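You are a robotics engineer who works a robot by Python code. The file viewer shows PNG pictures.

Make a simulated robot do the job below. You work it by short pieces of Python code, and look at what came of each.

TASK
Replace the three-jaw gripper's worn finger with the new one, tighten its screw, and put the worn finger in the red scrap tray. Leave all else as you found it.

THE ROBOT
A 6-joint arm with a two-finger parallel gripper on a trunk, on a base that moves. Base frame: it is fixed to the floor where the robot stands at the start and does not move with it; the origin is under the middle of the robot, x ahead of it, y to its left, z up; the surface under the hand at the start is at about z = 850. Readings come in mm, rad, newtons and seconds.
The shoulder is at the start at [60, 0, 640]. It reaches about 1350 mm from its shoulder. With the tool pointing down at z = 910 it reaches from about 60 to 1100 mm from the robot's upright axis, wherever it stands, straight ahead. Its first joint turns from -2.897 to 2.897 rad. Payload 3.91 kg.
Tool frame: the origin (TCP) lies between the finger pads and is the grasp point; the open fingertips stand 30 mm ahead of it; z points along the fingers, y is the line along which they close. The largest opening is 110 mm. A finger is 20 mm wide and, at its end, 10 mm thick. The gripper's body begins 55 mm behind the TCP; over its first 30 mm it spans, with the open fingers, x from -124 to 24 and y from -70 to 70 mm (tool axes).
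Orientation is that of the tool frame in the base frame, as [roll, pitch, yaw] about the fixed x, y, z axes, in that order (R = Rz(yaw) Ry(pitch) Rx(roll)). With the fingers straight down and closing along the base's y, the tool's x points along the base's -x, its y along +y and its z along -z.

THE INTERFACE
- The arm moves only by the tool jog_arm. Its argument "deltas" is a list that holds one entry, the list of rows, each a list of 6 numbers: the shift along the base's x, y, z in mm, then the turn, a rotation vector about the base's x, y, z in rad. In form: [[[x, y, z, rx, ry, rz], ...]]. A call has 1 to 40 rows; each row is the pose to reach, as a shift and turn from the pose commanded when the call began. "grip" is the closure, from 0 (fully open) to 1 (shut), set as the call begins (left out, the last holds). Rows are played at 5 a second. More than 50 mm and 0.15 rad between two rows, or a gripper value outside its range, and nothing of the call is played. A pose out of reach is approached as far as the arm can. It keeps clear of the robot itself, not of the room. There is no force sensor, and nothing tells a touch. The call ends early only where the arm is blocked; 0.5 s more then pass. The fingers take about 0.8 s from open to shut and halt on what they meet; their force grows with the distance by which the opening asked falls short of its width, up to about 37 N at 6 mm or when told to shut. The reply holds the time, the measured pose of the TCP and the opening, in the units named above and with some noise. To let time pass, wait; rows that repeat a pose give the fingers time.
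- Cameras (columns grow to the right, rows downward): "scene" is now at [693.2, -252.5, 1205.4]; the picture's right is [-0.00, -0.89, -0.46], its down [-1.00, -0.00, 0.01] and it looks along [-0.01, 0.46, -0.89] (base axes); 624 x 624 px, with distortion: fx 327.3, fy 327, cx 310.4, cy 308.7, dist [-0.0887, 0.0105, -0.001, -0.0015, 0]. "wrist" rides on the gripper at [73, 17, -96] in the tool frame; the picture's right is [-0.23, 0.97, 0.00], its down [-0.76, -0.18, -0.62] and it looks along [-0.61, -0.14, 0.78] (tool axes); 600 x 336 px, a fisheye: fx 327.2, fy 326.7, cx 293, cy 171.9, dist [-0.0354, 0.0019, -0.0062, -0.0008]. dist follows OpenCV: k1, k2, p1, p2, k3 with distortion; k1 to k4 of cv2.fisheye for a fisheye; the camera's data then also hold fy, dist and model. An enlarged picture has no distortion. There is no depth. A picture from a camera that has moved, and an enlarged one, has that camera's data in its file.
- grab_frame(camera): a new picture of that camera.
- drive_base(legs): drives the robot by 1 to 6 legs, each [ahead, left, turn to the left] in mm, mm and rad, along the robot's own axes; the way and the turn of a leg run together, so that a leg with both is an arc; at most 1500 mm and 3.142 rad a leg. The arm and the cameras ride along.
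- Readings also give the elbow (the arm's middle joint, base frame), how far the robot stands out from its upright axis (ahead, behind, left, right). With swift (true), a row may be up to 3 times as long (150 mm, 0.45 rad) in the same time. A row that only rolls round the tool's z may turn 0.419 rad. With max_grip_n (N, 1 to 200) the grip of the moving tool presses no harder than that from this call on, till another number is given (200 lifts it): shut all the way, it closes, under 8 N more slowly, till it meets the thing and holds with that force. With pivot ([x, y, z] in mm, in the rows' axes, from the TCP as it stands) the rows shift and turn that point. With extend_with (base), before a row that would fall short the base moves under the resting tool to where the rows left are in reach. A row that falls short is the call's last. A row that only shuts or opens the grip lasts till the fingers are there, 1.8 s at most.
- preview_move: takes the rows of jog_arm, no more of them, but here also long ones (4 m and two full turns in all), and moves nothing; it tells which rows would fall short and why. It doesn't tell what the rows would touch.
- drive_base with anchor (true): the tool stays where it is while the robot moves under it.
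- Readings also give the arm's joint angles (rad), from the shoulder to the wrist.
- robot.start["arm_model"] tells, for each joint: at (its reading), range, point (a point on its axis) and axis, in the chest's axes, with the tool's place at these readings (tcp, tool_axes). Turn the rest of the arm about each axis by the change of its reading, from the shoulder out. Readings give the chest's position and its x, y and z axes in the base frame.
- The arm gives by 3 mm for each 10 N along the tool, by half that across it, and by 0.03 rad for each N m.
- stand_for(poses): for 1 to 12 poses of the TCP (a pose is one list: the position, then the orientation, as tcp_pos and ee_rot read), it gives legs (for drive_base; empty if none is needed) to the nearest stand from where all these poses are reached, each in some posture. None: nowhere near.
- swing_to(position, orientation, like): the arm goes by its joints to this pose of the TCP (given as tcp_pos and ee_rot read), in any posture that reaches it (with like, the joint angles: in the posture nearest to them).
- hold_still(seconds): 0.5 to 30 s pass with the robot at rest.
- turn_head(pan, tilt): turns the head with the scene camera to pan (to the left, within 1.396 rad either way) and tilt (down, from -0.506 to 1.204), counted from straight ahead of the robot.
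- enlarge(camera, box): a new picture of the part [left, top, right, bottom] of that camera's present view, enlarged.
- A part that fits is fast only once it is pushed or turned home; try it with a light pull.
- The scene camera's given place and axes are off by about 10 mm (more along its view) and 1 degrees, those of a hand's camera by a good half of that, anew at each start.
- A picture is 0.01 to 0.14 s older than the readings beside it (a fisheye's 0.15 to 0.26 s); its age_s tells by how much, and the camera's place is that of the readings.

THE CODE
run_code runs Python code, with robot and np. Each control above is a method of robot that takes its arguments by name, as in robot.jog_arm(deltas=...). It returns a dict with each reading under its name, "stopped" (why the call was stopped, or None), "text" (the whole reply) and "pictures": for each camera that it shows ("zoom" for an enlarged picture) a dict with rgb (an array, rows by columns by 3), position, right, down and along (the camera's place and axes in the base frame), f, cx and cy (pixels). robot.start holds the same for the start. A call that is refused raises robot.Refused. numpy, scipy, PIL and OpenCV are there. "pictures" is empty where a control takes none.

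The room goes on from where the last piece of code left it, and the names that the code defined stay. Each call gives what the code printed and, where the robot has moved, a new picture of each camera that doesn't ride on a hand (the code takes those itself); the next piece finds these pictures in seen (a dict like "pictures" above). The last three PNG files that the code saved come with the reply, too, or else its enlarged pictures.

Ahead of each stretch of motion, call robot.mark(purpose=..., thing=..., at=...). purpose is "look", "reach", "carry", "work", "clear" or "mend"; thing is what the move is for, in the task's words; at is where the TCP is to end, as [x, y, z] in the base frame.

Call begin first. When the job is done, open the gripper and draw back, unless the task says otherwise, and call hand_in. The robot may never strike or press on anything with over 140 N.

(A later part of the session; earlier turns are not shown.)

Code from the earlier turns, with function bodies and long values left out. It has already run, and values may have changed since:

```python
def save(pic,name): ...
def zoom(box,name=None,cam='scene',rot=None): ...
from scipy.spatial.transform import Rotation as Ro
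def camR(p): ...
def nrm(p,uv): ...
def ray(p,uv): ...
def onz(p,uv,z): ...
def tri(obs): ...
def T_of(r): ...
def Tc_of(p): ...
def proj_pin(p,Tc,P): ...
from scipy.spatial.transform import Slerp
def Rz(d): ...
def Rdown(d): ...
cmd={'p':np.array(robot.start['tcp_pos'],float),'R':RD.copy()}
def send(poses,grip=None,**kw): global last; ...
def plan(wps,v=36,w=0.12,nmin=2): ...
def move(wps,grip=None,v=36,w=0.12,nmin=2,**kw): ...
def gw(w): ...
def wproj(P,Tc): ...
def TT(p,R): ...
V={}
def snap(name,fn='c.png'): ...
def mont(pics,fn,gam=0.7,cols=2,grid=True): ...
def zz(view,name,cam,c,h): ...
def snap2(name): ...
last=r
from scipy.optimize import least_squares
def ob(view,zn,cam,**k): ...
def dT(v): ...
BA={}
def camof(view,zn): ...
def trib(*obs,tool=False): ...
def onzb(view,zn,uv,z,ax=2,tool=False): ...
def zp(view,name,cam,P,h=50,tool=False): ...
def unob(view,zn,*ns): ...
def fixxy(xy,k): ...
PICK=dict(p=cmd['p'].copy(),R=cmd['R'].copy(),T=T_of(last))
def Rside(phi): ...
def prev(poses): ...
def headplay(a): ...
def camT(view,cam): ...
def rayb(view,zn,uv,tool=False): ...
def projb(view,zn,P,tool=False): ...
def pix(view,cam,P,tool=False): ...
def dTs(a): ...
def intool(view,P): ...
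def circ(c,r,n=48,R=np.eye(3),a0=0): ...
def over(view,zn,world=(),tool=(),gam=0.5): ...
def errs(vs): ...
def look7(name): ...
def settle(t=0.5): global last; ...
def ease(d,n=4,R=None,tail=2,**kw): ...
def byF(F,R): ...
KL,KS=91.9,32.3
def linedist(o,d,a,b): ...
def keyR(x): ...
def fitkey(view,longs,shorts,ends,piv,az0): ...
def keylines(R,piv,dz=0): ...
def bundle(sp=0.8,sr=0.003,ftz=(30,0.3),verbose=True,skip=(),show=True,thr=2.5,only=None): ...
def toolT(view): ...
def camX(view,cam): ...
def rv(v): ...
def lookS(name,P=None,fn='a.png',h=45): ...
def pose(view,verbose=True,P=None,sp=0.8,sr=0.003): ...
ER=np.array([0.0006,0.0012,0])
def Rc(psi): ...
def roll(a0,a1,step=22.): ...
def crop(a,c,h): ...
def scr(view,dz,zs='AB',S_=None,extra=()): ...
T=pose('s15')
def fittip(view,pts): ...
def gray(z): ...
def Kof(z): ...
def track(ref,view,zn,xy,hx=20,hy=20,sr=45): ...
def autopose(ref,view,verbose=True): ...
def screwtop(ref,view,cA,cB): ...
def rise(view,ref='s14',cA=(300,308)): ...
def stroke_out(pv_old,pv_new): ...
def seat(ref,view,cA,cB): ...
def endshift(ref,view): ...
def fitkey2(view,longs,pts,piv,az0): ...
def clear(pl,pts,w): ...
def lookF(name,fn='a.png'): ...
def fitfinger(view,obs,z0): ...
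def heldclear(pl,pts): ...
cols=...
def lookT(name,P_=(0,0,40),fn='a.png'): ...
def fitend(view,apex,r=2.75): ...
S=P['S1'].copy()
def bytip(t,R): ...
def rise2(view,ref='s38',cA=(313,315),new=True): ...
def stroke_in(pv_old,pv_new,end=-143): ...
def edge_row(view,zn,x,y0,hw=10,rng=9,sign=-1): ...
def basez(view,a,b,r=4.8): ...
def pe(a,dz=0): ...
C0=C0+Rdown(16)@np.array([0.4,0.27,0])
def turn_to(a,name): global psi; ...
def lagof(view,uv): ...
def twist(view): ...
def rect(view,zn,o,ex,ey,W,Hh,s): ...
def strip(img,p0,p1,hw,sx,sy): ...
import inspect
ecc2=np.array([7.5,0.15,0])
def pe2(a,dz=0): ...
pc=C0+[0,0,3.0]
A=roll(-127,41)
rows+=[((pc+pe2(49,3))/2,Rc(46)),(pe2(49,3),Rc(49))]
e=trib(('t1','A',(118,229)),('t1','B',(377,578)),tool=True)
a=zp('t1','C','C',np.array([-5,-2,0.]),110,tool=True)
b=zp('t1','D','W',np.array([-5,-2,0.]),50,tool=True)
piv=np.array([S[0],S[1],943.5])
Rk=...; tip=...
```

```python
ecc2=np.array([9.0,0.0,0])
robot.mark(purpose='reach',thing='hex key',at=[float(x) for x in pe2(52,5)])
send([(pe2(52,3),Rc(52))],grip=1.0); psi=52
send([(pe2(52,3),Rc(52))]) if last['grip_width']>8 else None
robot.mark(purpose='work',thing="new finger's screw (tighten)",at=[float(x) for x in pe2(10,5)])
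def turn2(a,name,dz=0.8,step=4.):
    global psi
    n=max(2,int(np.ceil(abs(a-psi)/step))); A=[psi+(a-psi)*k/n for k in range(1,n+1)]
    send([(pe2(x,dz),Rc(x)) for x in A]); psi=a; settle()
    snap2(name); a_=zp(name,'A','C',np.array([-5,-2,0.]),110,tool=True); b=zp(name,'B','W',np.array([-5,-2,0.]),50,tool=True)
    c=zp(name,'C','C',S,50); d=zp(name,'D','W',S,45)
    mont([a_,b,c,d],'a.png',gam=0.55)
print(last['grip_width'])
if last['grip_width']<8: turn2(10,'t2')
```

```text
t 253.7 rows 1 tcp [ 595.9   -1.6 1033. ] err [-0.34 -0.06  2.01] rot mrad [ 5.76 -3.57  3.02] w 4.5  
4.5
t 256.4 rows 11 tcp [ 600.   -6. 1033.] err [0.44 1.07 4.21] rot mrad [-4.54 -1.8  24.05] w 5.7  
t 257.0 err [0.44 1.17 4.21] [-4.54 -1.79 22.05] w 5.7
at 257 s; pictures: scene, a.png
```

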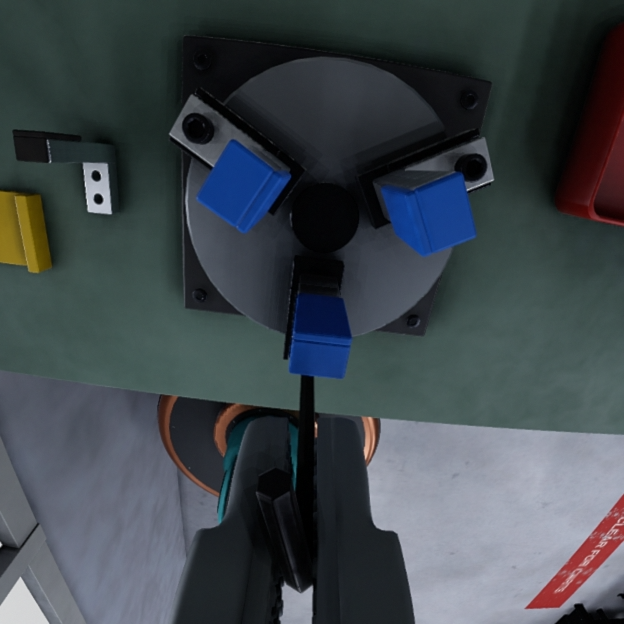

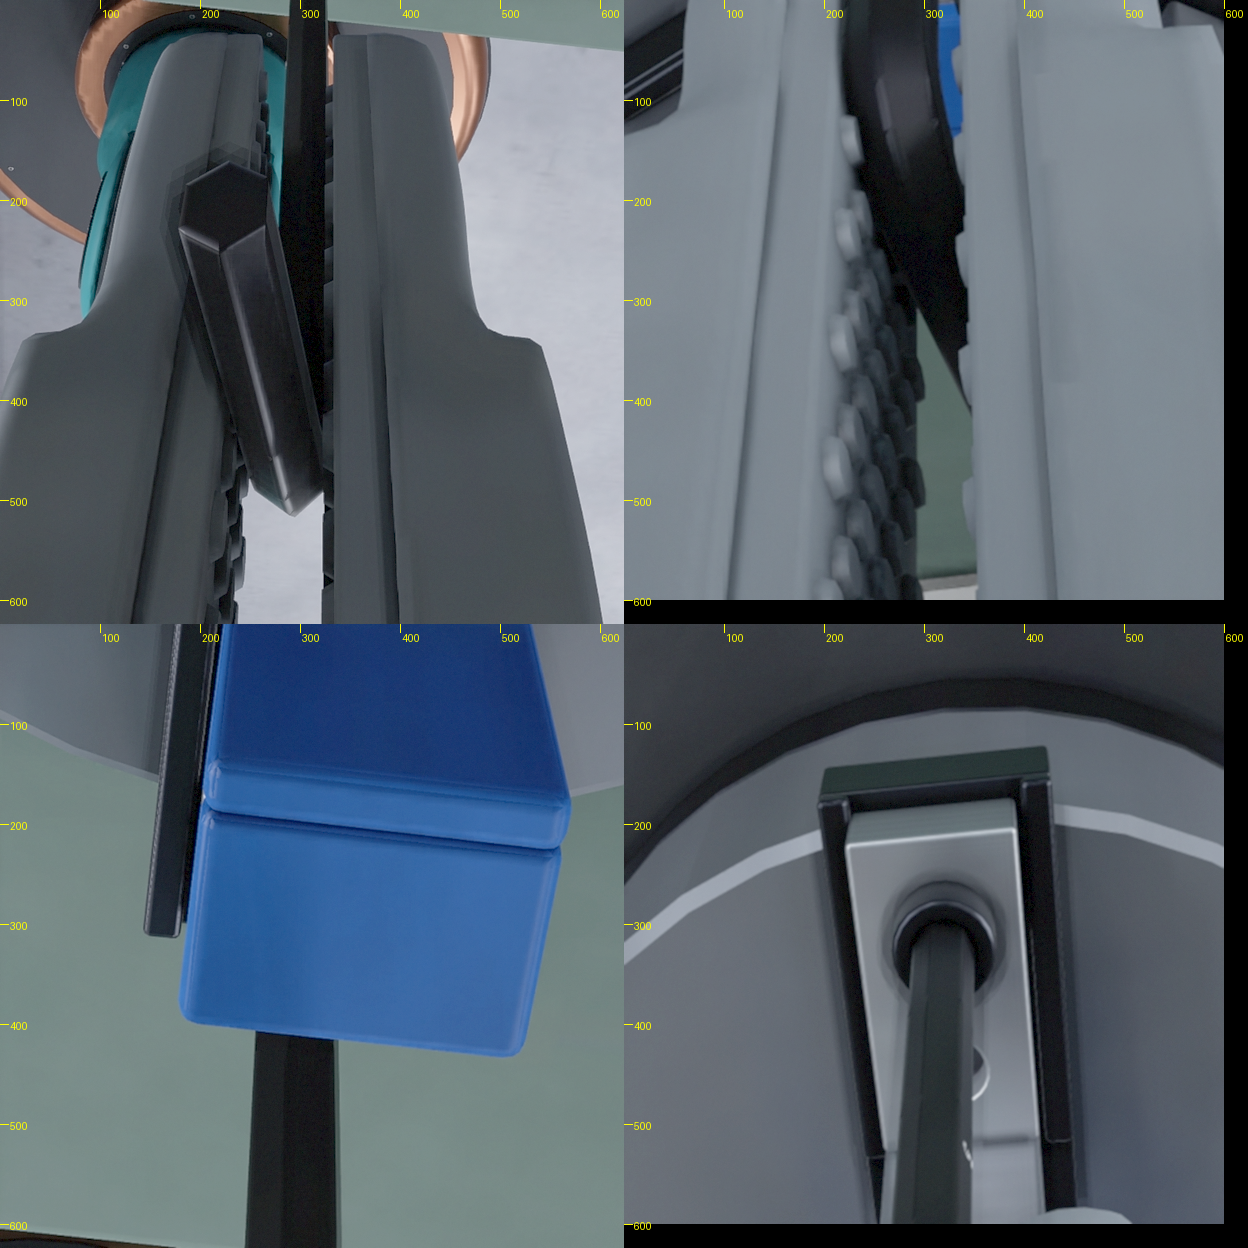

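```python
def endy(view,uv):
    e=onzb(view,'A',uv,-1.8,tool=True); print(view,'end',e); return e
endy('t2',(222,203))
turn2(-15,'t3')
```

```text
t2 end [-26.18   2.67  -1.8 ]
t 259.0 rows 7 tcp [ 598.4   -8.7 1032.6] err [-0.99  2.26  3.81] rot mrad [-7.3  -7.1  24.18] w 13.3  
t 259.5 err [-0.79  2.26  3.81] [-7.29 -2.98 24.18] w 13.3
at 259 s; pictures: scene, a.png
```

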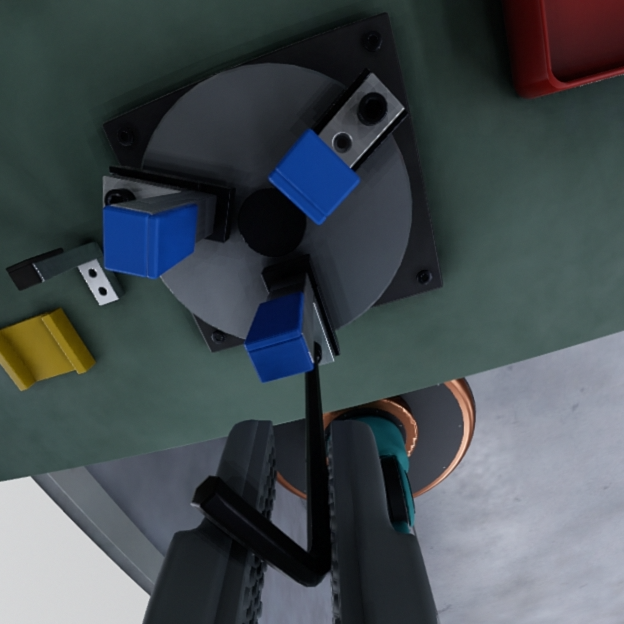

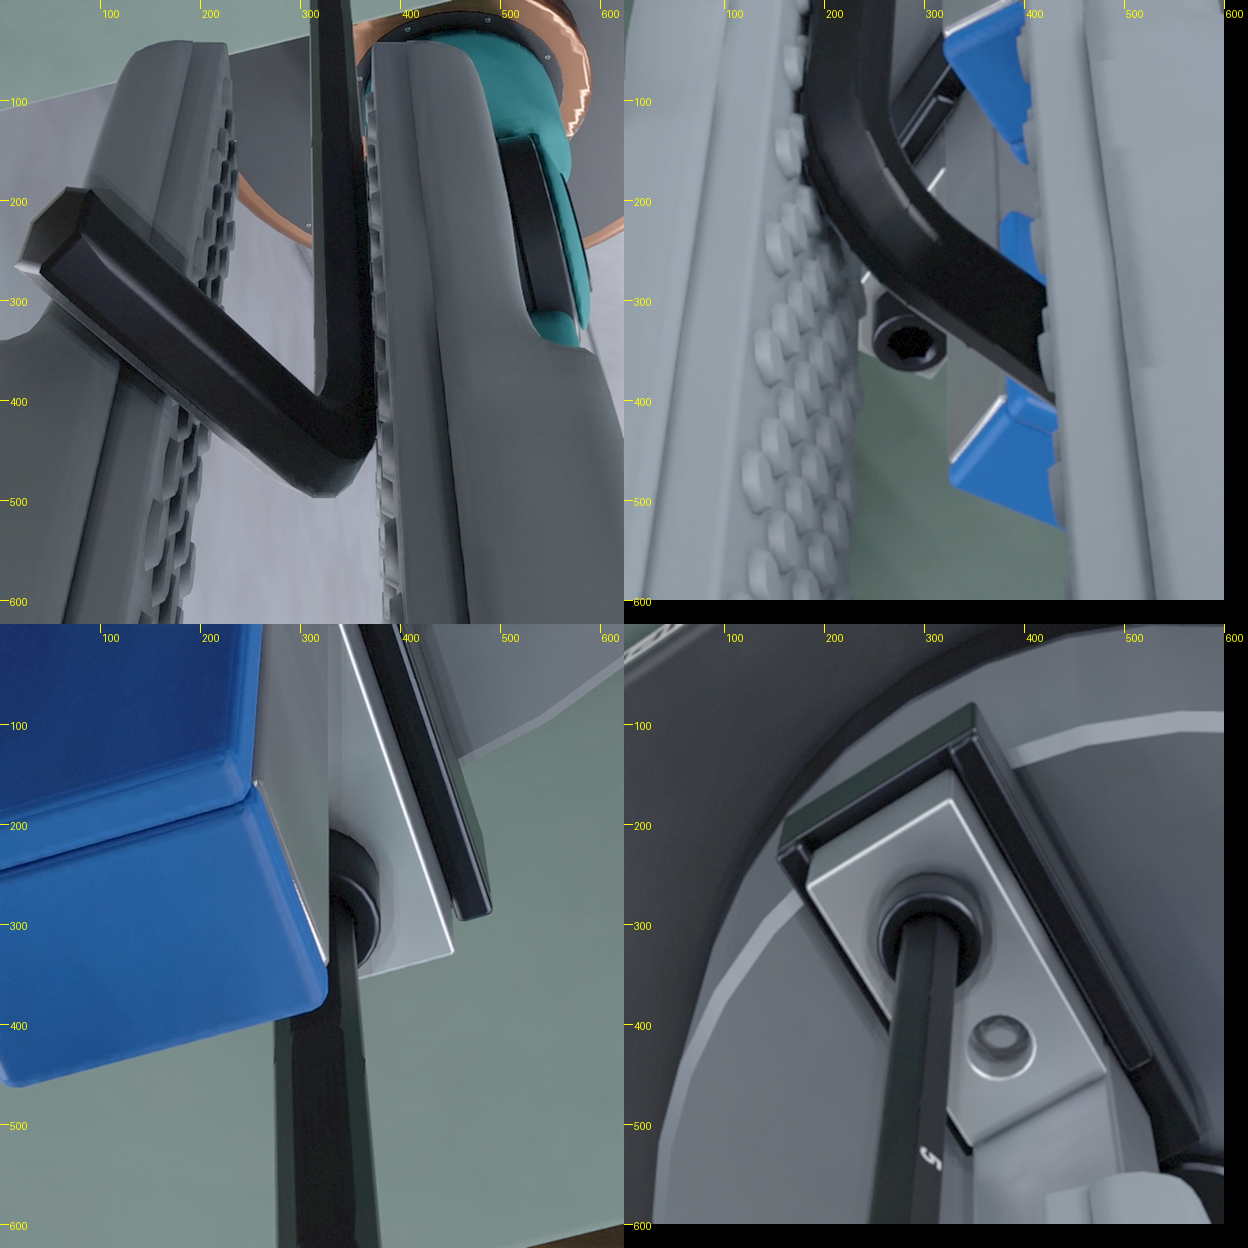

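```python
def keyaz(view,longs,pts):
    return fitkey2(view,longs,pts,piv,20)
for v in ('t2','t3'):
    try:
        print(v,V[v]['T'][:3,3], np.degrees(np.arctan2(-V[v]['T'][1,0],-V[v]['T'][0,0])))
    except Exception as e: print(e)
keyaz('t2',[('A',(306,20)),('A',(303,140)),('C',(295,500)),('D',(317,380)),('D',(305,580))],[('A',(222,203),[KS,0,KL])])
keyaz('t3',[('A',(333,10)),('A',(342,200)),('A',(345,330)),('C',(323,580)),('D',(300,380)),('D',(286,580)),('B',(229,20))],[('A',(55,230),[KS,0,KL])])
```

```text
t2 [ 600.    -5.9 1033. ] 11.263929333972575
t3 [ 598.6   -8.7 1032.6] -13.613056294008947
tilt deg [-1.2   0.69] az 15.77848751667042 dz -0.19181310178511327 res [-0.37  0.12 -0.46  0.76 -0.57  0.   -0.04 -0.   -0.1 ]
tilt deg [2.31 2.1 ] az 20.094981924518994 dz 0.15785644915120486 res [ 0.29  0.22 -0.08 -0.31  0.27  0.42 -0.16  0.01  0.05  0.03  0.08]
at 259 s; pictures: none, as the robot has not moved
```

```python
def Ry_(d): return Ro.from_euler('y',d,degrees=True).as_matrix()
print(np.round(Rdown(-71)@Ry_(-90)-Rside(-71),3), np.round(Rdown(-71)@Ry_(90)-Rside(-71),3))
def swing(phi,Pk,q1,n=20,sg=-1):
    p0,R0=cmd['p'].copy(),cmd['R'].copy(); q0=R0.T@(Pk-p0)
    k=np.arange(n)+.5; vel=np.minimum(1,np.minimum(k,n-k)/2.5); u=np.cumsum(vel)/vel.sum()
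    sl=Slerp([0,1],Ro.from_matrix([R0,Rside(phi)])); out=[]
    for s in u:
        R=sl(min(s,1)).as_matrix(); q=q0+(np.array(q1)-q0)*s
        out.append((Pk+[0,0,5*np.sin(np.pi*s)]-R@q,R))
    return out
Pk=np.array([591.2,-8.8,1006.0])
pl=swing(-71,Pk,[0,0,22],n=17)
print(max(Ro.from_matrix(pl[i+1][1]@pl[i][1].T).magnitude() for i in range(len(pl)-1)))
print(prev(pl))
print(clear(pl,cols,95))
print(cols.shape, cols.min(0), cols.max(0))
print(robot.start['arm_model'])
print(list(robot.start['pictures'].keys()))
mont([robot.start['pictures']['scene'],robot.start['pictures']['wrist']],'b.png')
```

```text
[[-0.  0. -0.]
 [ 0. -0. -0.]
 [ 0.  0. -0.]] [[-0.    0.   -0.65]
 [ 0.   -0.    1.89]
 [ 2.    0.   -0.  ]]
0.12273011960231614
every row is in reach
[32.3, 30.7, 28.2, 25.6, 22.2, 18.9, 16.2, 14.6, 13.0, 10.1, 6.8, 3.8, 1.3, 3.1, 4.6, 5.8, 6.0]
(111, 3) [612.09 -38.39 870.  ] [671.9 143.3 990. ]
{'at': [0.52255, 0.04171, 0.0, 1.34443, 0.00122, 1.75231, -0.52185], 'range': [[-2.86234, 2.86234], [-1.46608, 2.05949], [0.0, 0.0], [0.03491, 2.56563], [-2.86234, 2.86234], [-2.00713, 2.00713], [-3.00197, 3.00197]], 'point': [[-1.4, 0.5, -149.3], [-1.8, 0.7, 0.7], [4.1, -2.8, 178.4], [57.9, -34.0, 591.3], [199.5, -115.6, 669.4], [516.2, -298.1, 738.8], [516.7, -298.2, 668.9]], 'axis': [[0.0029, -0.0011, -1.0], [0.499, 0.8666, 0.0005], [0.0, 0.0, 0.0], [0.499, 0.8666, 0.0005], [0.8513, -0.4904, 0.1867], [0.4988, 0.8667, 0.0017], [0.0062, -0.0016, -1.0]], 'slides': [False, False, False, False, False, False, False], 'tcp': [517.5, -298.4, 533.9], 'tool_axes': [[-1.0, 0.0003, -0.0062], [0.0004, 1.0, -0.0016], [0.0062, -0.0016, -1.0]]}
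['scene', 'wrist']
at 259 s; pictures: scene, b.png
```

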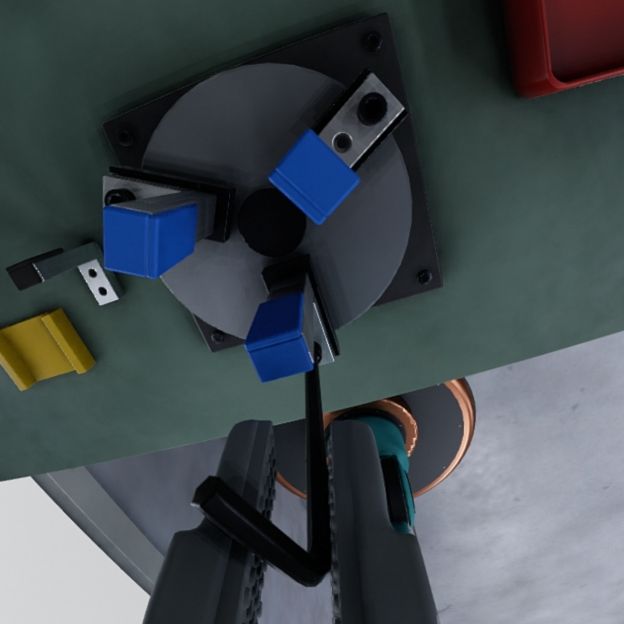

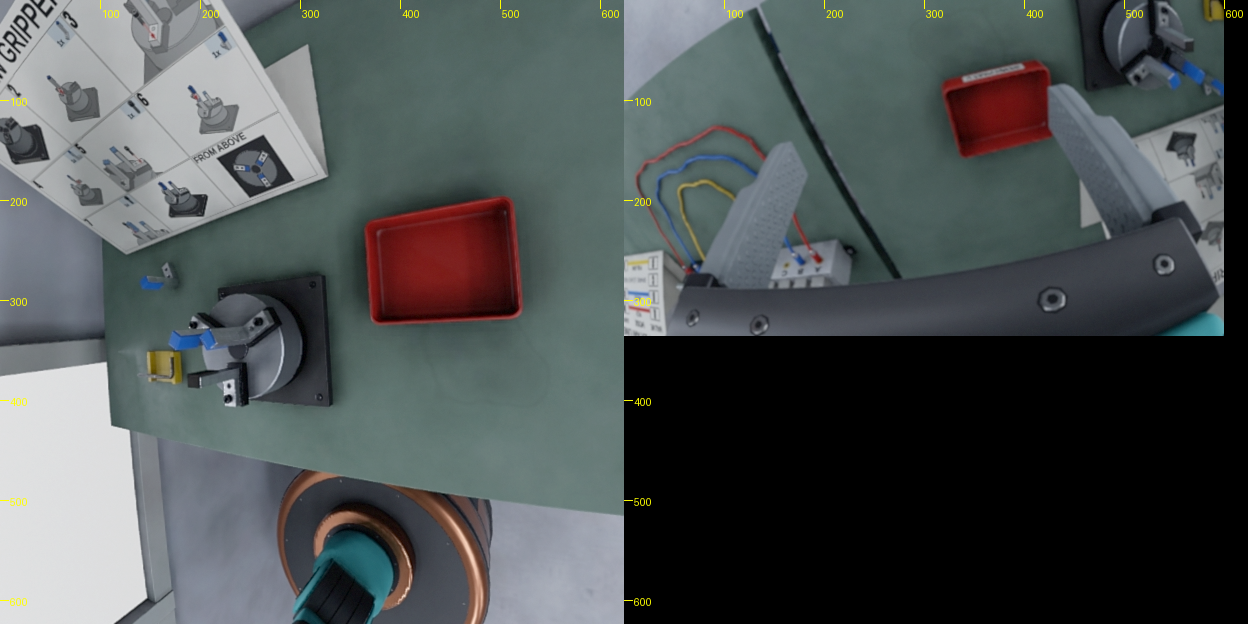

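```python
def swing(phi,Pk,q1,n=18,lift=4):
    p0,R0=cmd['p'].copy(),cmd['R'].copy(); q0=R0.T@(Pk-p0)
    k=np.arange(n)+.5; vel=np.minimum(1,np.minimum(k,n-k)/2.5); u=np.cumsum(vel)/vel.sum(); out=[]
    for s in u:
        R=rv(-ER*(1-s))@Rdown(psi+(phi-psi)*s)@Ry_(-90*s); q=q0+(np.array(q1)-q0)*s
        out.append((Pk+[0,0,lift*np.sin(np.pi*s)]-R@q,R))
    return out
Pk=np.array([591.2,-8.8,1006.5])
pl=swing(-72,Pk,[0,0,22],n=17)
print(max(Ro.from_matrix(pl[i+1][1]@pl[i][1].T).magnitude() for i in range(len(pl)-1)))
print(prev(pl))
print(clear(pl,cols-[0,0,2],95))
kp=np.array([[S[0],S[1],z] for z in np.arange(945,1034,4.)]+[[S[0]+r*np.cos(np.radians(18)),S[1]+r*np.sin(np.radians(18)),1033.5] for r in np.arange(0,34,3.)])-[0,0,2]
print(clear(pl,kp,95))
# joint solution at the end
print(robot.stand_for(poses=[list(map(float,np.r_[pl[-1][0],Ro.from_matrix(pl[-1][1]).as_euler('xyz')]))])['text'])
print(pl[-1][0])
```

```text
0.12727453238602762
every row is in reach
[32.9, 31.6, 29.8, 28.8, 27.8, 27.1, 26.5, 24.5, 21.3, 17.6, 14.5, 11.6, 10.5, 10.1, 9.3, 8.9, 8.5]
[18.7, 20.7, 24.0, 26.8, 26.6, 25.3, 24.0, 22.8, 21.7, 20.8, 20.1, 19.7, 19.6, 19.9, 20.5, 21.0, 21.2]
legs: []
[ 584.4    12.12 1006.5 ]
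at 259 s; pictures: scene
```

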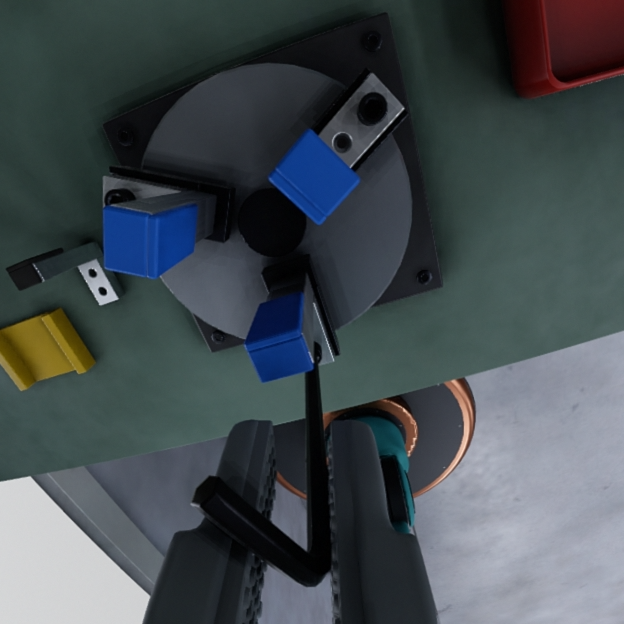

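```python
robot.mark(purpose='reach',thing='hex key (side hold to lay it back)',at=[584.4,12.1,1008.5])
p0,R0=cmd['p'].copy(),cmd['R'].copy()
cmd['p']=p0+[0,0,2.2]; pl=swing(-72,Pk,[0,0,22],n=17); cmd['p']=p0
send([(p0+[0,0,1.2],R0),(p0+[0,0,2.2],R0)]+pl,grip=gw(90)); settle()
snap2('u1')
a=zp('u1','A','C',np.array([S[0],S[1],1020.]),150); b=zp('u1','B','W',np.array([S[0],S[1],1005.]),110)
c=zp('u1','C','C',S,60); d=zp('u1','D','W',S,50)
mont([a,b,c,d],'a.png',gam=0.55); mont([V['u1']['sfull'],V['u1']['full']],'b.png')
print(last['joint angles'])
```

```text
t 263.7 rows 19 tcp [ 584.4   13.1 1007.9] err [-0.    0.98  1.4 ] rot mrad [ 0.52 -1.72  0.64] w 89.9  
t 264.2 err [0.2  1.08 1.3 ] [ 0.82 -1.6  -2.36] w 89.9
[-0.424, -0.075, 0.0, 2.15, -1.518, 1.665, 2.082]
at 264 s; pictures: scene, a.png, b.png
```

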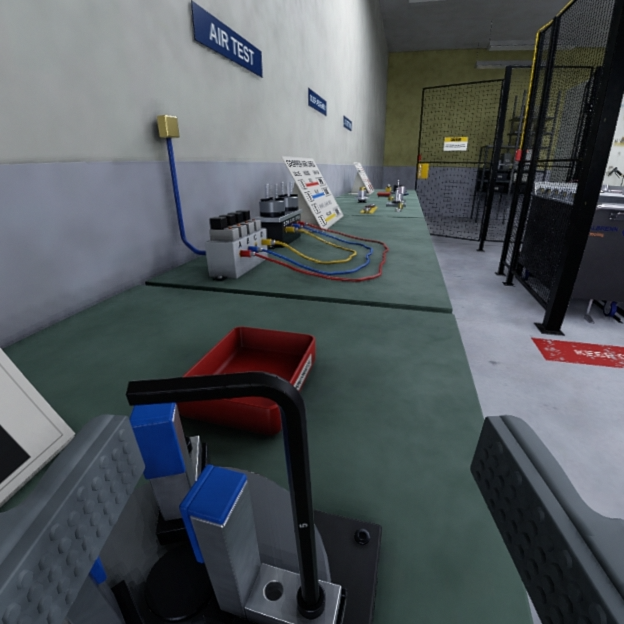

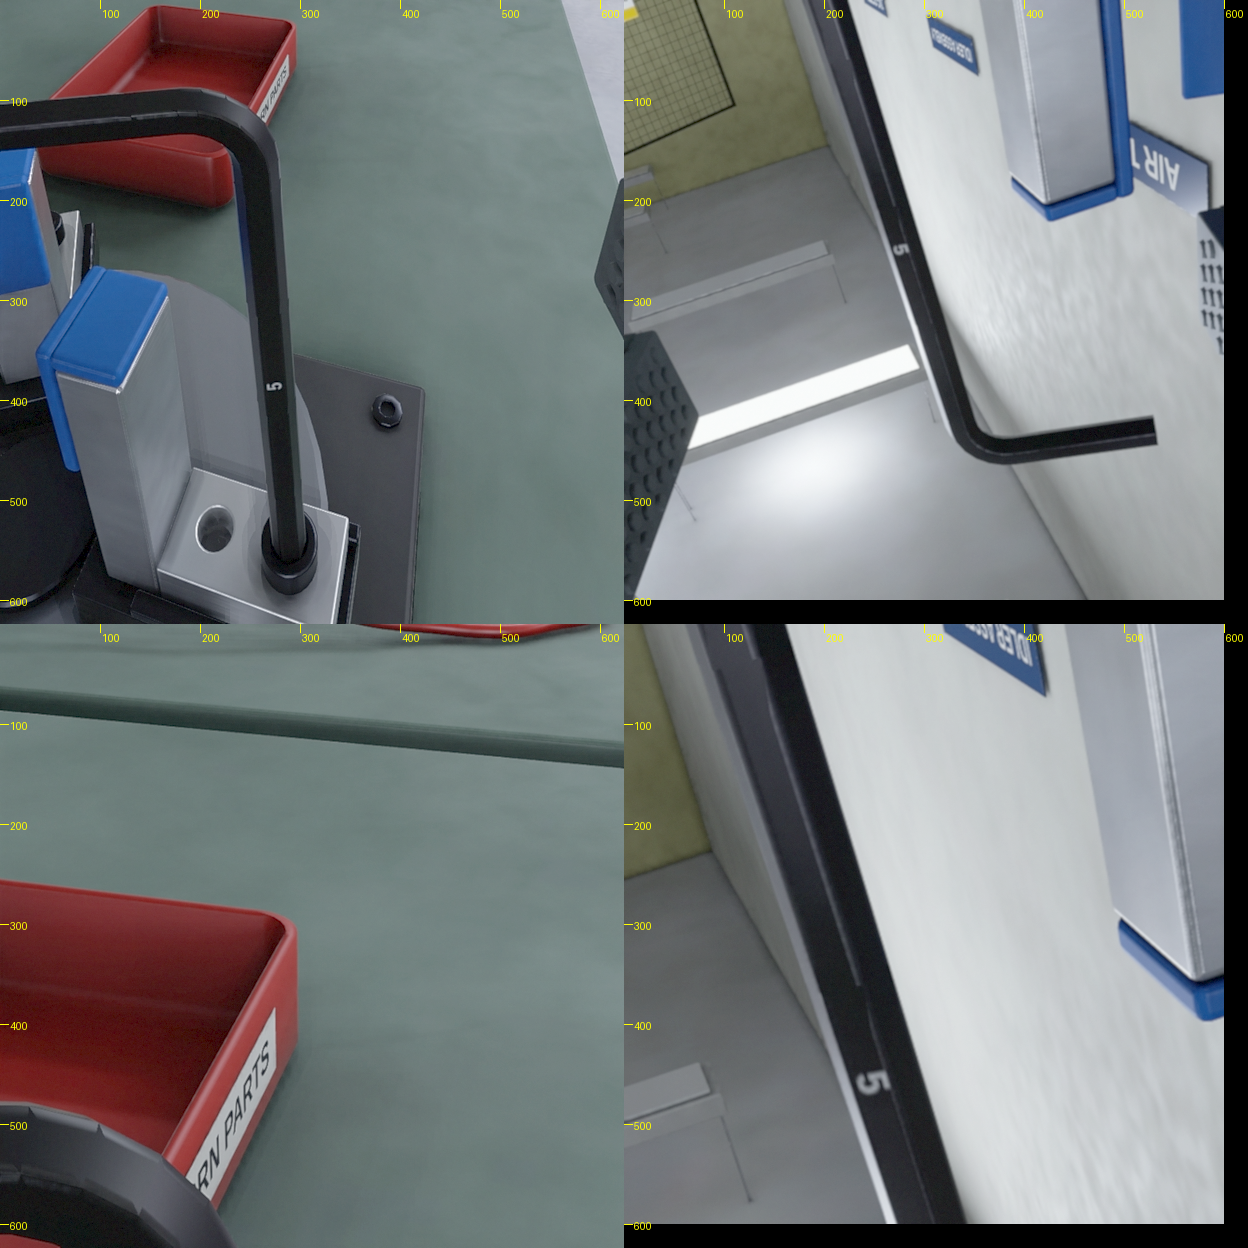

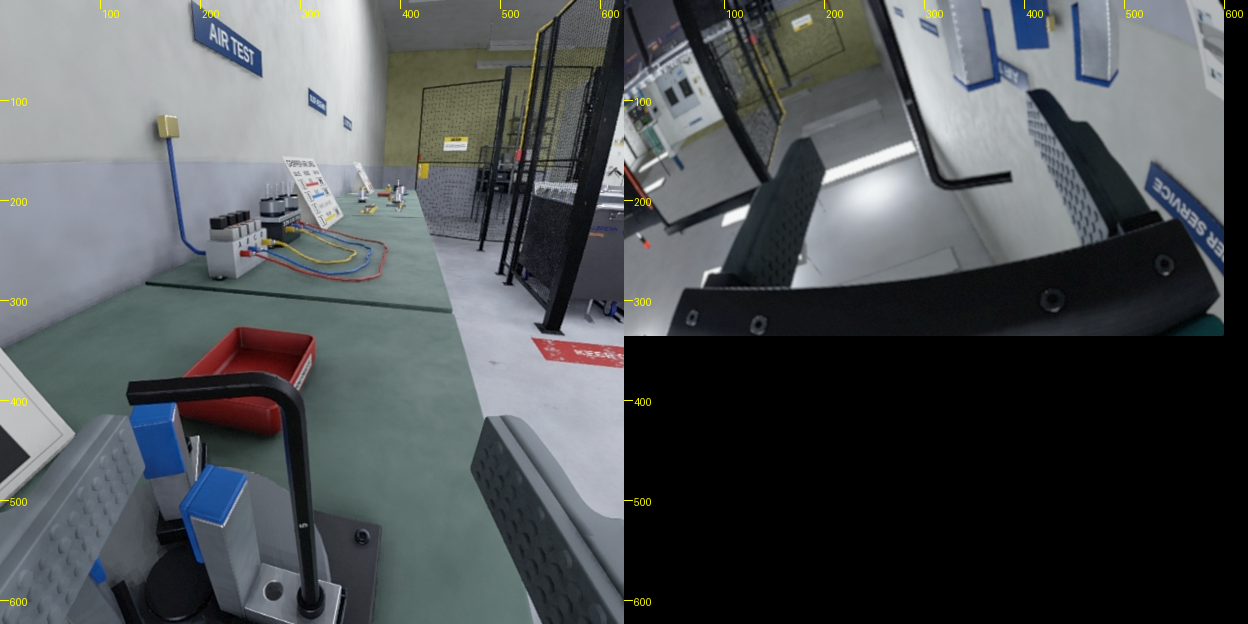

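```python
a=zz('u1','E','scene',np.array([220,440]),110); c=zz('u1','F','scene',np.array([300,564]),60)
mont([a,c],'a.png',gam=0.55)
```

```text
at 264 s; pictures: a.png
```

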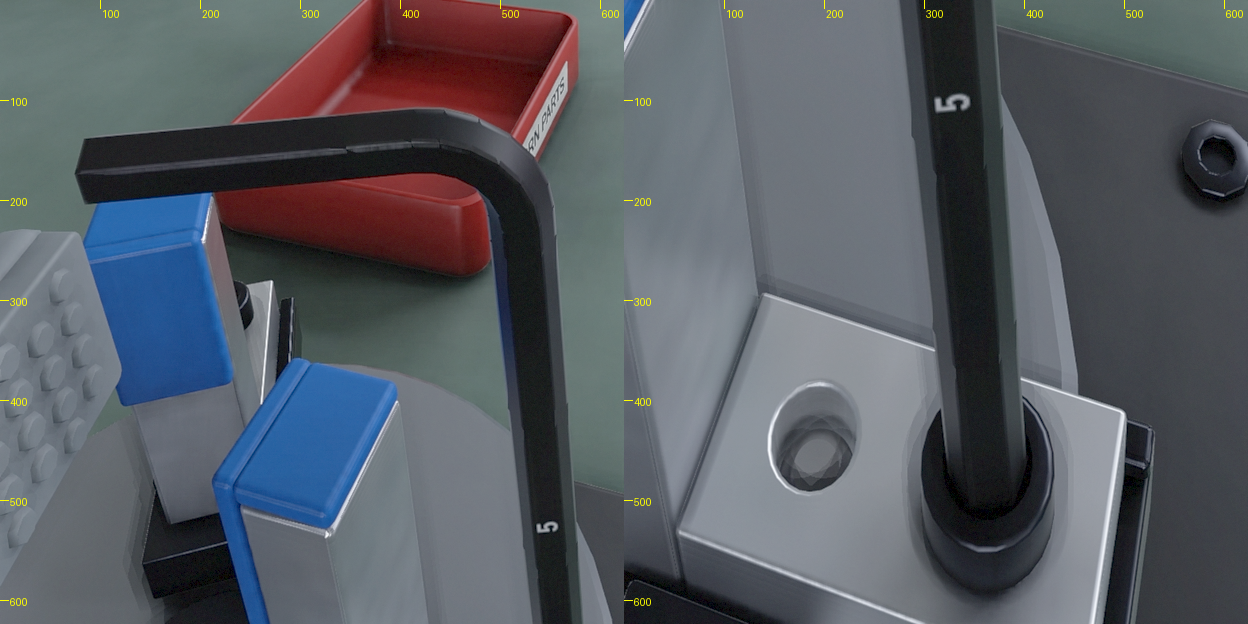

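```python
def fitkeyT(view,longs,shorts,pts,x0):
    # key pose in tool frame: x = tip(3), rotvec(3) about nominal (long axis -x tool, short arm +y tool)
    R0=np.c_[[0,1,0.],np.cross([-1,0,0.],[0,1,0.]),[-1,0,0.]]
    def KK(x):
        R=Ro.from_rotvec(x[3:]).as_matrix()@R0; return lambda q:x[:3]+R@np.array(q,float)
    def res(x):
        K=KK(x); out=[]
        for zn,uv in longs: out.append(linedist(*rayb(view,zn,uv,True),K([0,0,0]),K([0,0,80])))
        for zn,uv in shorts: out.append(linedist(*rayb(view,zn,uv,True),K([0,0,KL]),K([KS,0,KL])))
        for zn,uv,q in pts:
            o,d=rayb(view,zn,uv,True); out+=list(np.cross(K(q)-o,d))
        return out
    so=least_squares(res,np.r_[x0,0,0,0]); K=KK(so.x); print('tip',so.x[:3],'rot deg',np.degrees(so.x[3:]),'res',so.fun)
    return so.x,K
x,K=fitkeyT('u1',[('E',(524,230)),('E',(545,500)),('F',(325,10)),('F',(360,420)),('B',(203,10)),('B',(277,250)),('B',(322,380)),('D',(115,10)),('D',(296,590))],
 [('E',(200,161)),('E',(400,143)),('B',(400,448))],[('E',(83,171),[KS,0,KL]),('B',(531,430),[KS,0,KL]),('F',(363,470),[0,0,4.0])],[66,0,22])
for h in (0,56,66,76,KL): print(h,K([0,0,h]))
print('end',K([KS,0,KL]))
```

```text
tip [64.64  0.87 19.07] rot deg [-3.24  1.71 -2.35] res [ 1.41  1.76  1.48  1.65 -1.61 -2.21 -1.89 -1.46 -1.98 -0.13 -0.46  1.74 -2.24  0.21  1.64  1.32  0.91  0.98 -0.74 -1.3   1.82]
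0 [64.64  0.87 19.07]
56 [ 8.71  3.21 20.67]
66 [-1.27  3.63 20.96]
76 [-11.26   4.04  21.24]
91.9 [-27.14   4.71  21.7 ]
end [-25.84  36.93  19.86]
at 264 s; pictures: none, as the robot has not moved
```

```python
print(last['head pan, tilt'])
for zn,uv in [('E',(524,230)),('E',(545,500)),('F',(325,10)),('F',(360,420)),('B',(203,10)),('B',(277,250)),('B',(322,380)),('D',(115,10)),('D',(296,590)),('E',(83,171)),('B',(531,430))]:
    print(zn,uv,onzb('u1',zn,uv,22,tool=True))
T=V['u1']['T']
for v in ('t1','u1'):
  T=V[v]['T']
  for k in ('full','sfull'):
    p=V[v][k]; print(v,k,T[:3,:3].T@(np.array(p['position'])-T[:3,3]),T[:3,:3].T@np.array(p['along']),T[:3,:3].T@np.array(p['right']))
```

```text
[0.0, 0.421]
E (524, 230) [-17.68   5.81  22.  ]
E (545, 500) [17.25  4.83 22.  ]
F (325, 10) [12.9   4.71 22.  ]
F (360, 420) [57.27  3.2  22.  ]
B (203, 10) [51.16 -0.58 22.  ]
B (277, 250) [17.58  0.34 22.  ]
B (322, 380) [-7.24  1.83 22.  ]
D (115, 10) [46.56 -0.22 22.  ]
D (296, 590) [ 7.17  1.07 22.  ]
E (83, 171) [-23.81  41.86  22.  ]
B (531, 430) [-26.49  35.56  22.  ]
t1 full [ 72.73  18.09 -95.62] [-0.61 -0.14  0.78] [-0.23  0.97  0.  ]
t1 sfull [-65.01  -0.39 -23.63] [0.41 0.   0.91] [-0. -1.  0.]
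u1 full [ 72.26  15.43 -95.83] [-0.61 -0.14  0.78] [-0.23  0.97 -0.  ]
u1 sfull [-65.29  -0.27 -22.94] [0.41 0.   0.91] [-0. -1.  0.]
at 264 s; pictures: none, as the robot has not moved
```

```python
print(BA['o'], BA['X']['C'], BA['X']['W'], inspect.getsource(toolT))
a=zz('u1','G','scene',np.array([120,450]),52); b=zz('u1','H','scene',np.array([500,450]),52)
c=zz('u1','I','wrist',np.array([185,165]),45); d=zz('u1','J','wrist',np.array([420,115]),45)
mont([a,b,c,d],'a.png',gam=0.55)
for zn in 'GHIJ':
    sy=1 if zn in 'GJ' else -1
    print(zn,[projb('u1',zn,np.array([x,sy*45.,30]),True)[0].round(0) for x in (-10,10)])
```

```text
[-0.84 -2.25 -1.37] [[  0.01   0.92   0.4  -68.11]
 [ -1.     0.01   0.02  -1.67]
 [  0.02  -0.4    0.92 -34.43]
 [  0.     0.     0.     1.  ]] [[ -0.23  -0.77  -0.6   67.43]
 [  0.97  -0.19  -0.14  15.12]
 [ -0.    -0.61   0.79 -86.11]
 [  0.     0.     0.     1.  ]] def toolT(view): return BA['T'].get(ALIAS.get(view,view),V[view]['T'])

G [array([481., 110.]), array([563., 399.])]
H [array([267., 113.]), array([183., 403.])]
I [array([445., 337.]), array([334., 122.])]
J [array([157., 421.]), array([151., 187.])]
at 264 s; pictures: a.png
```

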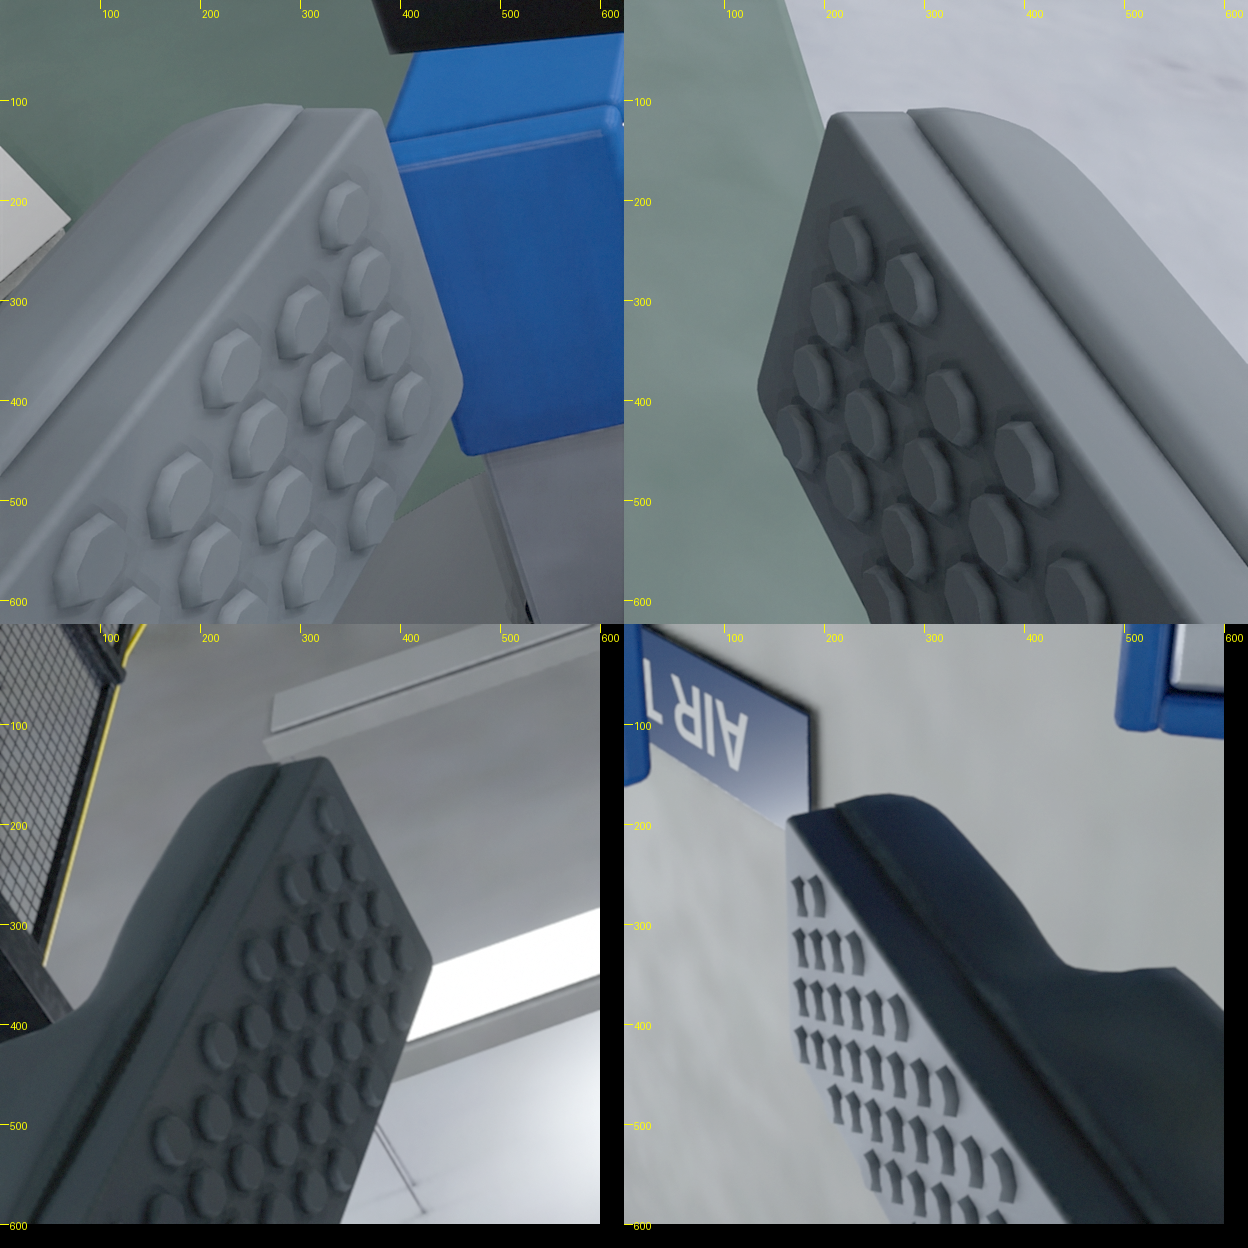

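```python
OFF={}
_camX=camX
def camX(view,cam):
    X=_camX(view,cam)
    if cam!='W' and view in OFF: X[:3,3]+=OFF[view]
    return X
def res(o):
    OFF['u1']=o; out=[]
    for zn,P_,uv in (('G',[-10,45.6,30],(379,105)),('G',[10,45.6,30],(467,392)),('H',[-10,-45.6,30],(205,109)),('H',[10,-45.6,30],(130,396))):
        out+=list(projb('u1',zn,np.array(P_,float),True)[0]-uv)
    return out
so=least_squares(res,[0,0,0.]); OFF['u1']=so.x; print(so.x,so.fun.round(1),camX('u1','C')[:3,3])
x,K=fitkeyT('u1',[('E',(524,230)),('E',(545,500)),('F',(325,10)),('F',(360,420)),('B',(203,10)),('B',(277,250)),('B',(322,380)),('D',(115,10)),('D',(296,590))],
 [('E',(200,161)),('E',(400,143)),('B',(400,448))],[('E',(83,171),[KS,0,KL]),('B',(531,430),[KS,0,KL]),('F',(363,470),[0,0,4.0])],[66,0,22])
for h in (0,56,66,76,KL): print(h,K([0,0,h]))
print('end',K([KS,0,KL]))
```

```text
[ 0.94 -3.97  0.56] [-1.5 -2.4  2.9  3.4  1.5 -3.5 -3.   3.1] [-67.11  -3.23 -32.51]
tip [65.55 -1.28 21.04] rot deg [-6.11  1.56 -2.44] res [-0.44  0.01 -0.28  0.01  0.15 -0.52 -0.23  0.29 -0.3  -0.08  0.07  0.32 -0.69 -0.08  0.62 -0.23  0.21 -0.24 -0.05  0.    0.13]
0 [65.55 -1.28 21.04]
56 [ 9.62  1.18 22.43]
66 [-0.37  1.62 22.68]
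76 [-10.36   2.06  22.93]
91.9 [-26.24   2.76  23.32]
end [-24.91  34.85  19.87]
at 264 s; pictures: none, as the robot has not moved
```

```python
kp0=cmd['p']+cmd['R']@np.array([0,-1.2,22.]); R1=Rside(-66.3); p1=kp0-R1@np.array([0,0,22.])
robot.mark(purpose='reach',thing='hex key',at=[float(v) for v in p1+[0,0,1.4]])
sl=Slerp([0,1],Ro.from_matrix([cmd['R'],R1]))
send([((cmd['p']+p1)/2,sl(.5).as_matrix()),(p1,R1)],grip=gw(30))
send([(p1,R1)],grip=1.0)
if 3<last['grip_width']<7:
    robot.mark(purpose='carry',thing='hex key (out of the screw)',at=[float(v) for v in p1+[0,0,17]])
    ease([0,0,16],n=4,tail=0); settle()
snap2('u2'); OFF['u2']=OFF['u1']
a=zz('u2','A','scene',np.array([220,440]),110); c=zz('u2','C','scene',np.array([300,564]),60)
b=zz('u2','B','wrist',np.array([320,130]),100); d=zz('u2','D','wrist',np.array([270,50]),50)
mont([a,b,c,d],'a.png',gam=0.55)
print({k:v.round(1) for k,v in BA['P'].items() if k[0]=='H'}); print(PICK)
```

```text
t 265.8 rows 2 tcp [ 582.1   10.3 1010.9] err [ 0.88 -0.67  4.4 ] rot mrad [-2.22  1.69 -2.85] w 29.8  
t 266.4 rows 1 tcp [ 582.5   10.7 1010.7] err [ 1.28 -0.27  4.2 ] rot mrad [-1.72  0.53 -0.85] w 4.6  
t 267.8 rows 4 tcp [ 580.5    9.2 1026.2] err [-0.72 -1.77  3.7 ] rot mrad [-2.11  3.16 -1.85] w 4.6  
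t 268.3 err [-0.72 -1.77  3.7 ] [ 0.13 -0.16  0.15] w 4.6
{'H1': array([604.6,  -8.1, 940.1]), 'H3': array([669.5, -40.6, 939.9]), 'HA': array([620.3, 188.6, 863.8]), 'HB': array([569.3, 185.6, 863.7]), 'HC': array([616.7, 251.2, 864. ]), 'HD': array([565.6, 248. , 864. ])}
{'p': array([576.8, 225. , 888. ]), 'R': array([[-0.07,  1.  ,  0.  ],
       [ 1.  ,  0.07,  0.  ],
       [ 0.  ,  0.  , -1.  ]]), 'T': array([[ -0.07,   1.  ,  -0.  , 575.9 ],
       [  1.  ,   0.07,  -0.  , 225.1 ],
       [ -0.  ,  -0.  ,  -1.  , 888.6 ],
       [  0.  ,   0.  ,   0.  ,   1.  ]])}
at 268 s; pictures: scene, a.png
```

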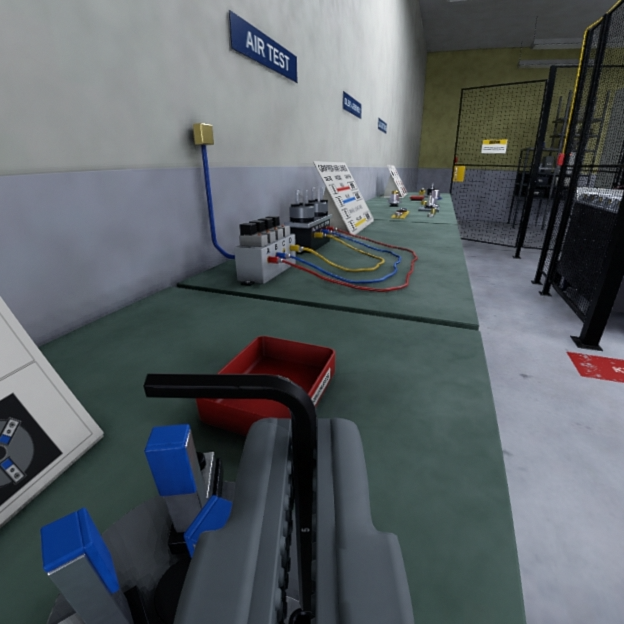

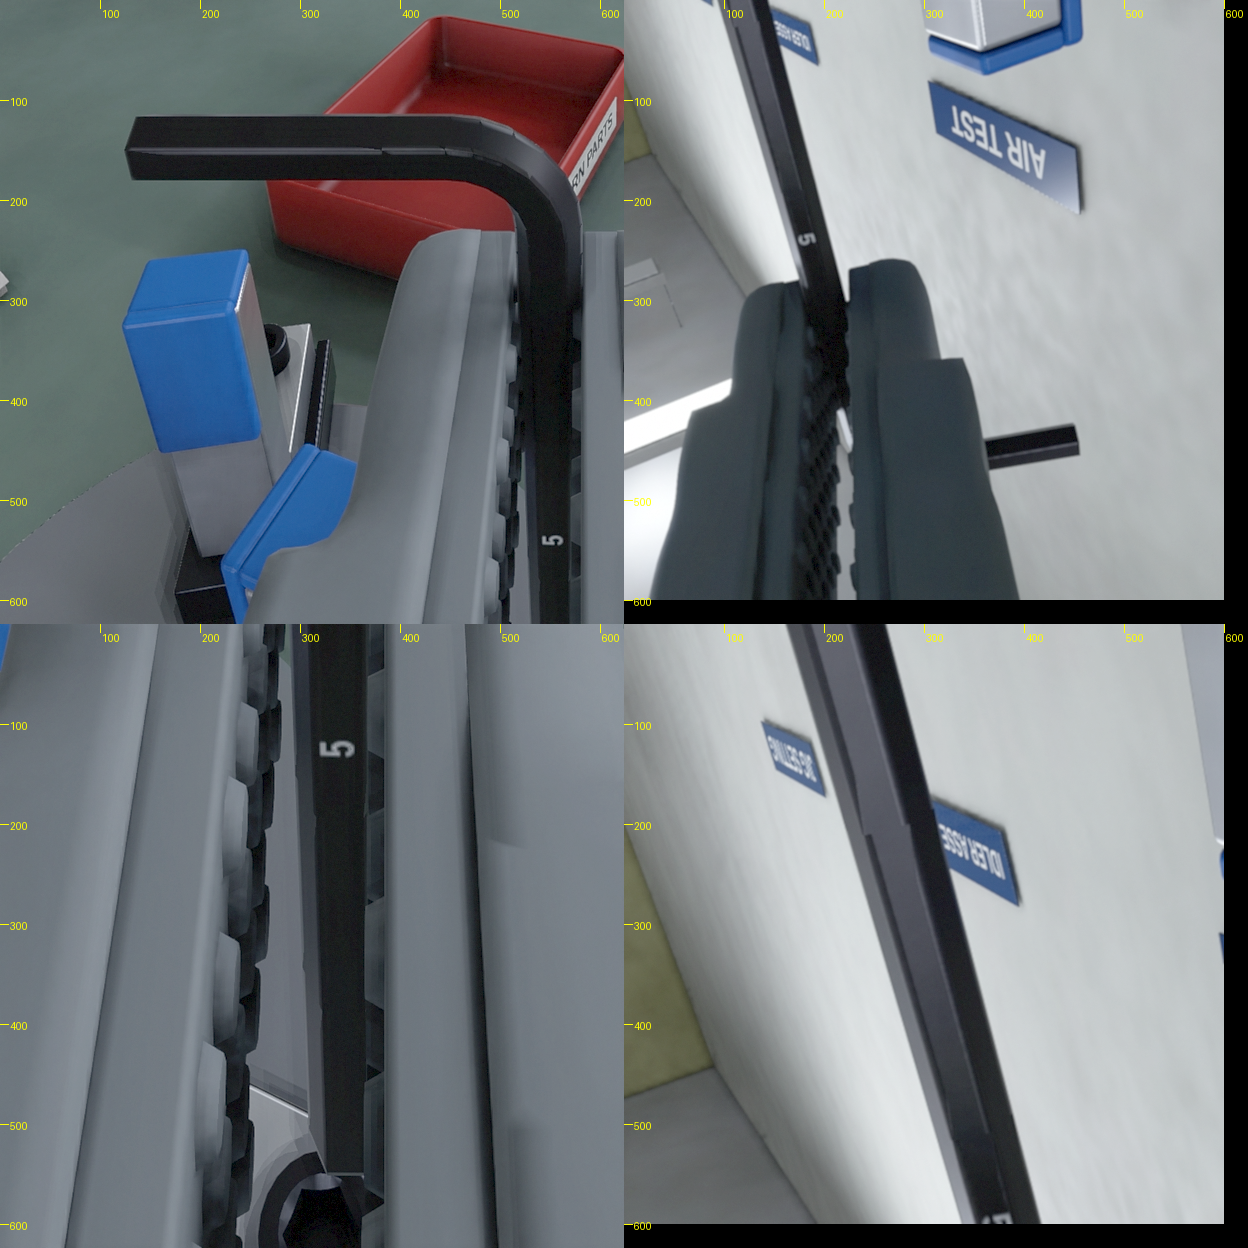

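```python
x,K=fitkeyT('u2',[('A',(548,260)),('C',(329,20)),('C',(335,400)),('B',(120,10)),('B',(182,240)),('D',(214,10)),('D',(380,590))],
 [('A',(200,148)),('A',(400,147)),('B',(400,449))],[('A',(132,148),[KS,0,KL]),('B',(452,439),[KS,0,KL]),('C',(338,538),[0,0,0.0])],[66,0,22])
for h in (0,56,66,76,KL): print(h,K([0,0,h]))
print('end',K([KS,0,KL]))
print(list(V.keys())[:20])
for v in list(V.keys())[:8]: print(v,V[v]['T'][:3,3],list(V[v].get('z',{}).keys()))
```

```text
tip [66.81  0.41 19.31] rot deg [-0.1   2.15  0.1 ] res [-0.41  0.11  0.39 -0.33 -0.74 -0.15  0.02  0.   -0.08  0.16 -0.58  0.    0.44  0.02  0.27 -0.03 -0.16 -0.15  0.43]
0 [66.81  0.41 19.31]
56 [10.85  0.31 21.41]
66 [ 0.86  0.3  21.78]
76 [-9.14  0.28 22.16]
91.9 [-25.02   0.25  22.75]
end [-25.08  32.55  22.69]
['s1', 's0', 's1b', 's1c', 's2', 's3', 's4', 's5', 's6', 's7', 's7b', 's2w', 's6w', 's3w', 's1w', 's5w', 's8', 's9', 's10', 's11']
s1 [ 555.1  -54.4 1108.4] ['A', 'B', 'C', 'D', 'E', 'F', 'G', 'full']
s0 [ 583.8 -300.1 1167.7] ['Zw', 'Zk', 'Zn', 'Zg', 'W0a', 'W0b', 'W0c', 'FL', 'FR', 'full']
s1b [ 555.2  -54.4 1108.3] ['full']
s1c [ 555.2  -54.4 1108.3] ['A', 'B', 'C', 'D', 'L', 'R', 'P', 'full']
s2 [ 563.9   65.1 1062.1] ['A', 'B', 'C', 'D', 'P1', 'P2', 'L', 'R', 'WA', 'WB', 'WC', 'WL', 'full']
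s3 [577.5 225.3 916.9] ['A', 'B', 'C', 'D', 'N', 'full']
s4 [575.9 225.1 888.6] ['A', 'B', 'C', 'D', 'E', 'F', 'full']
s5 [ 572.9    3.6 1007.5] ['A', 'D', 'B', 'E', 'F', 'G', 'H', 'I', 'full']
at 268 s; pictures: none, as the robot has not moved
```

```python
mont([V['s2']['z']['A'],V['s2']['z']['B'],V['s2']['z']['WA'],V['s2']['z']['WB'],V['s3']['z']['A'],V['s3']['z']['B']],'a.png',gam=0.6,cols=3)
```

```text
at 268 s; pictures: a.png
```

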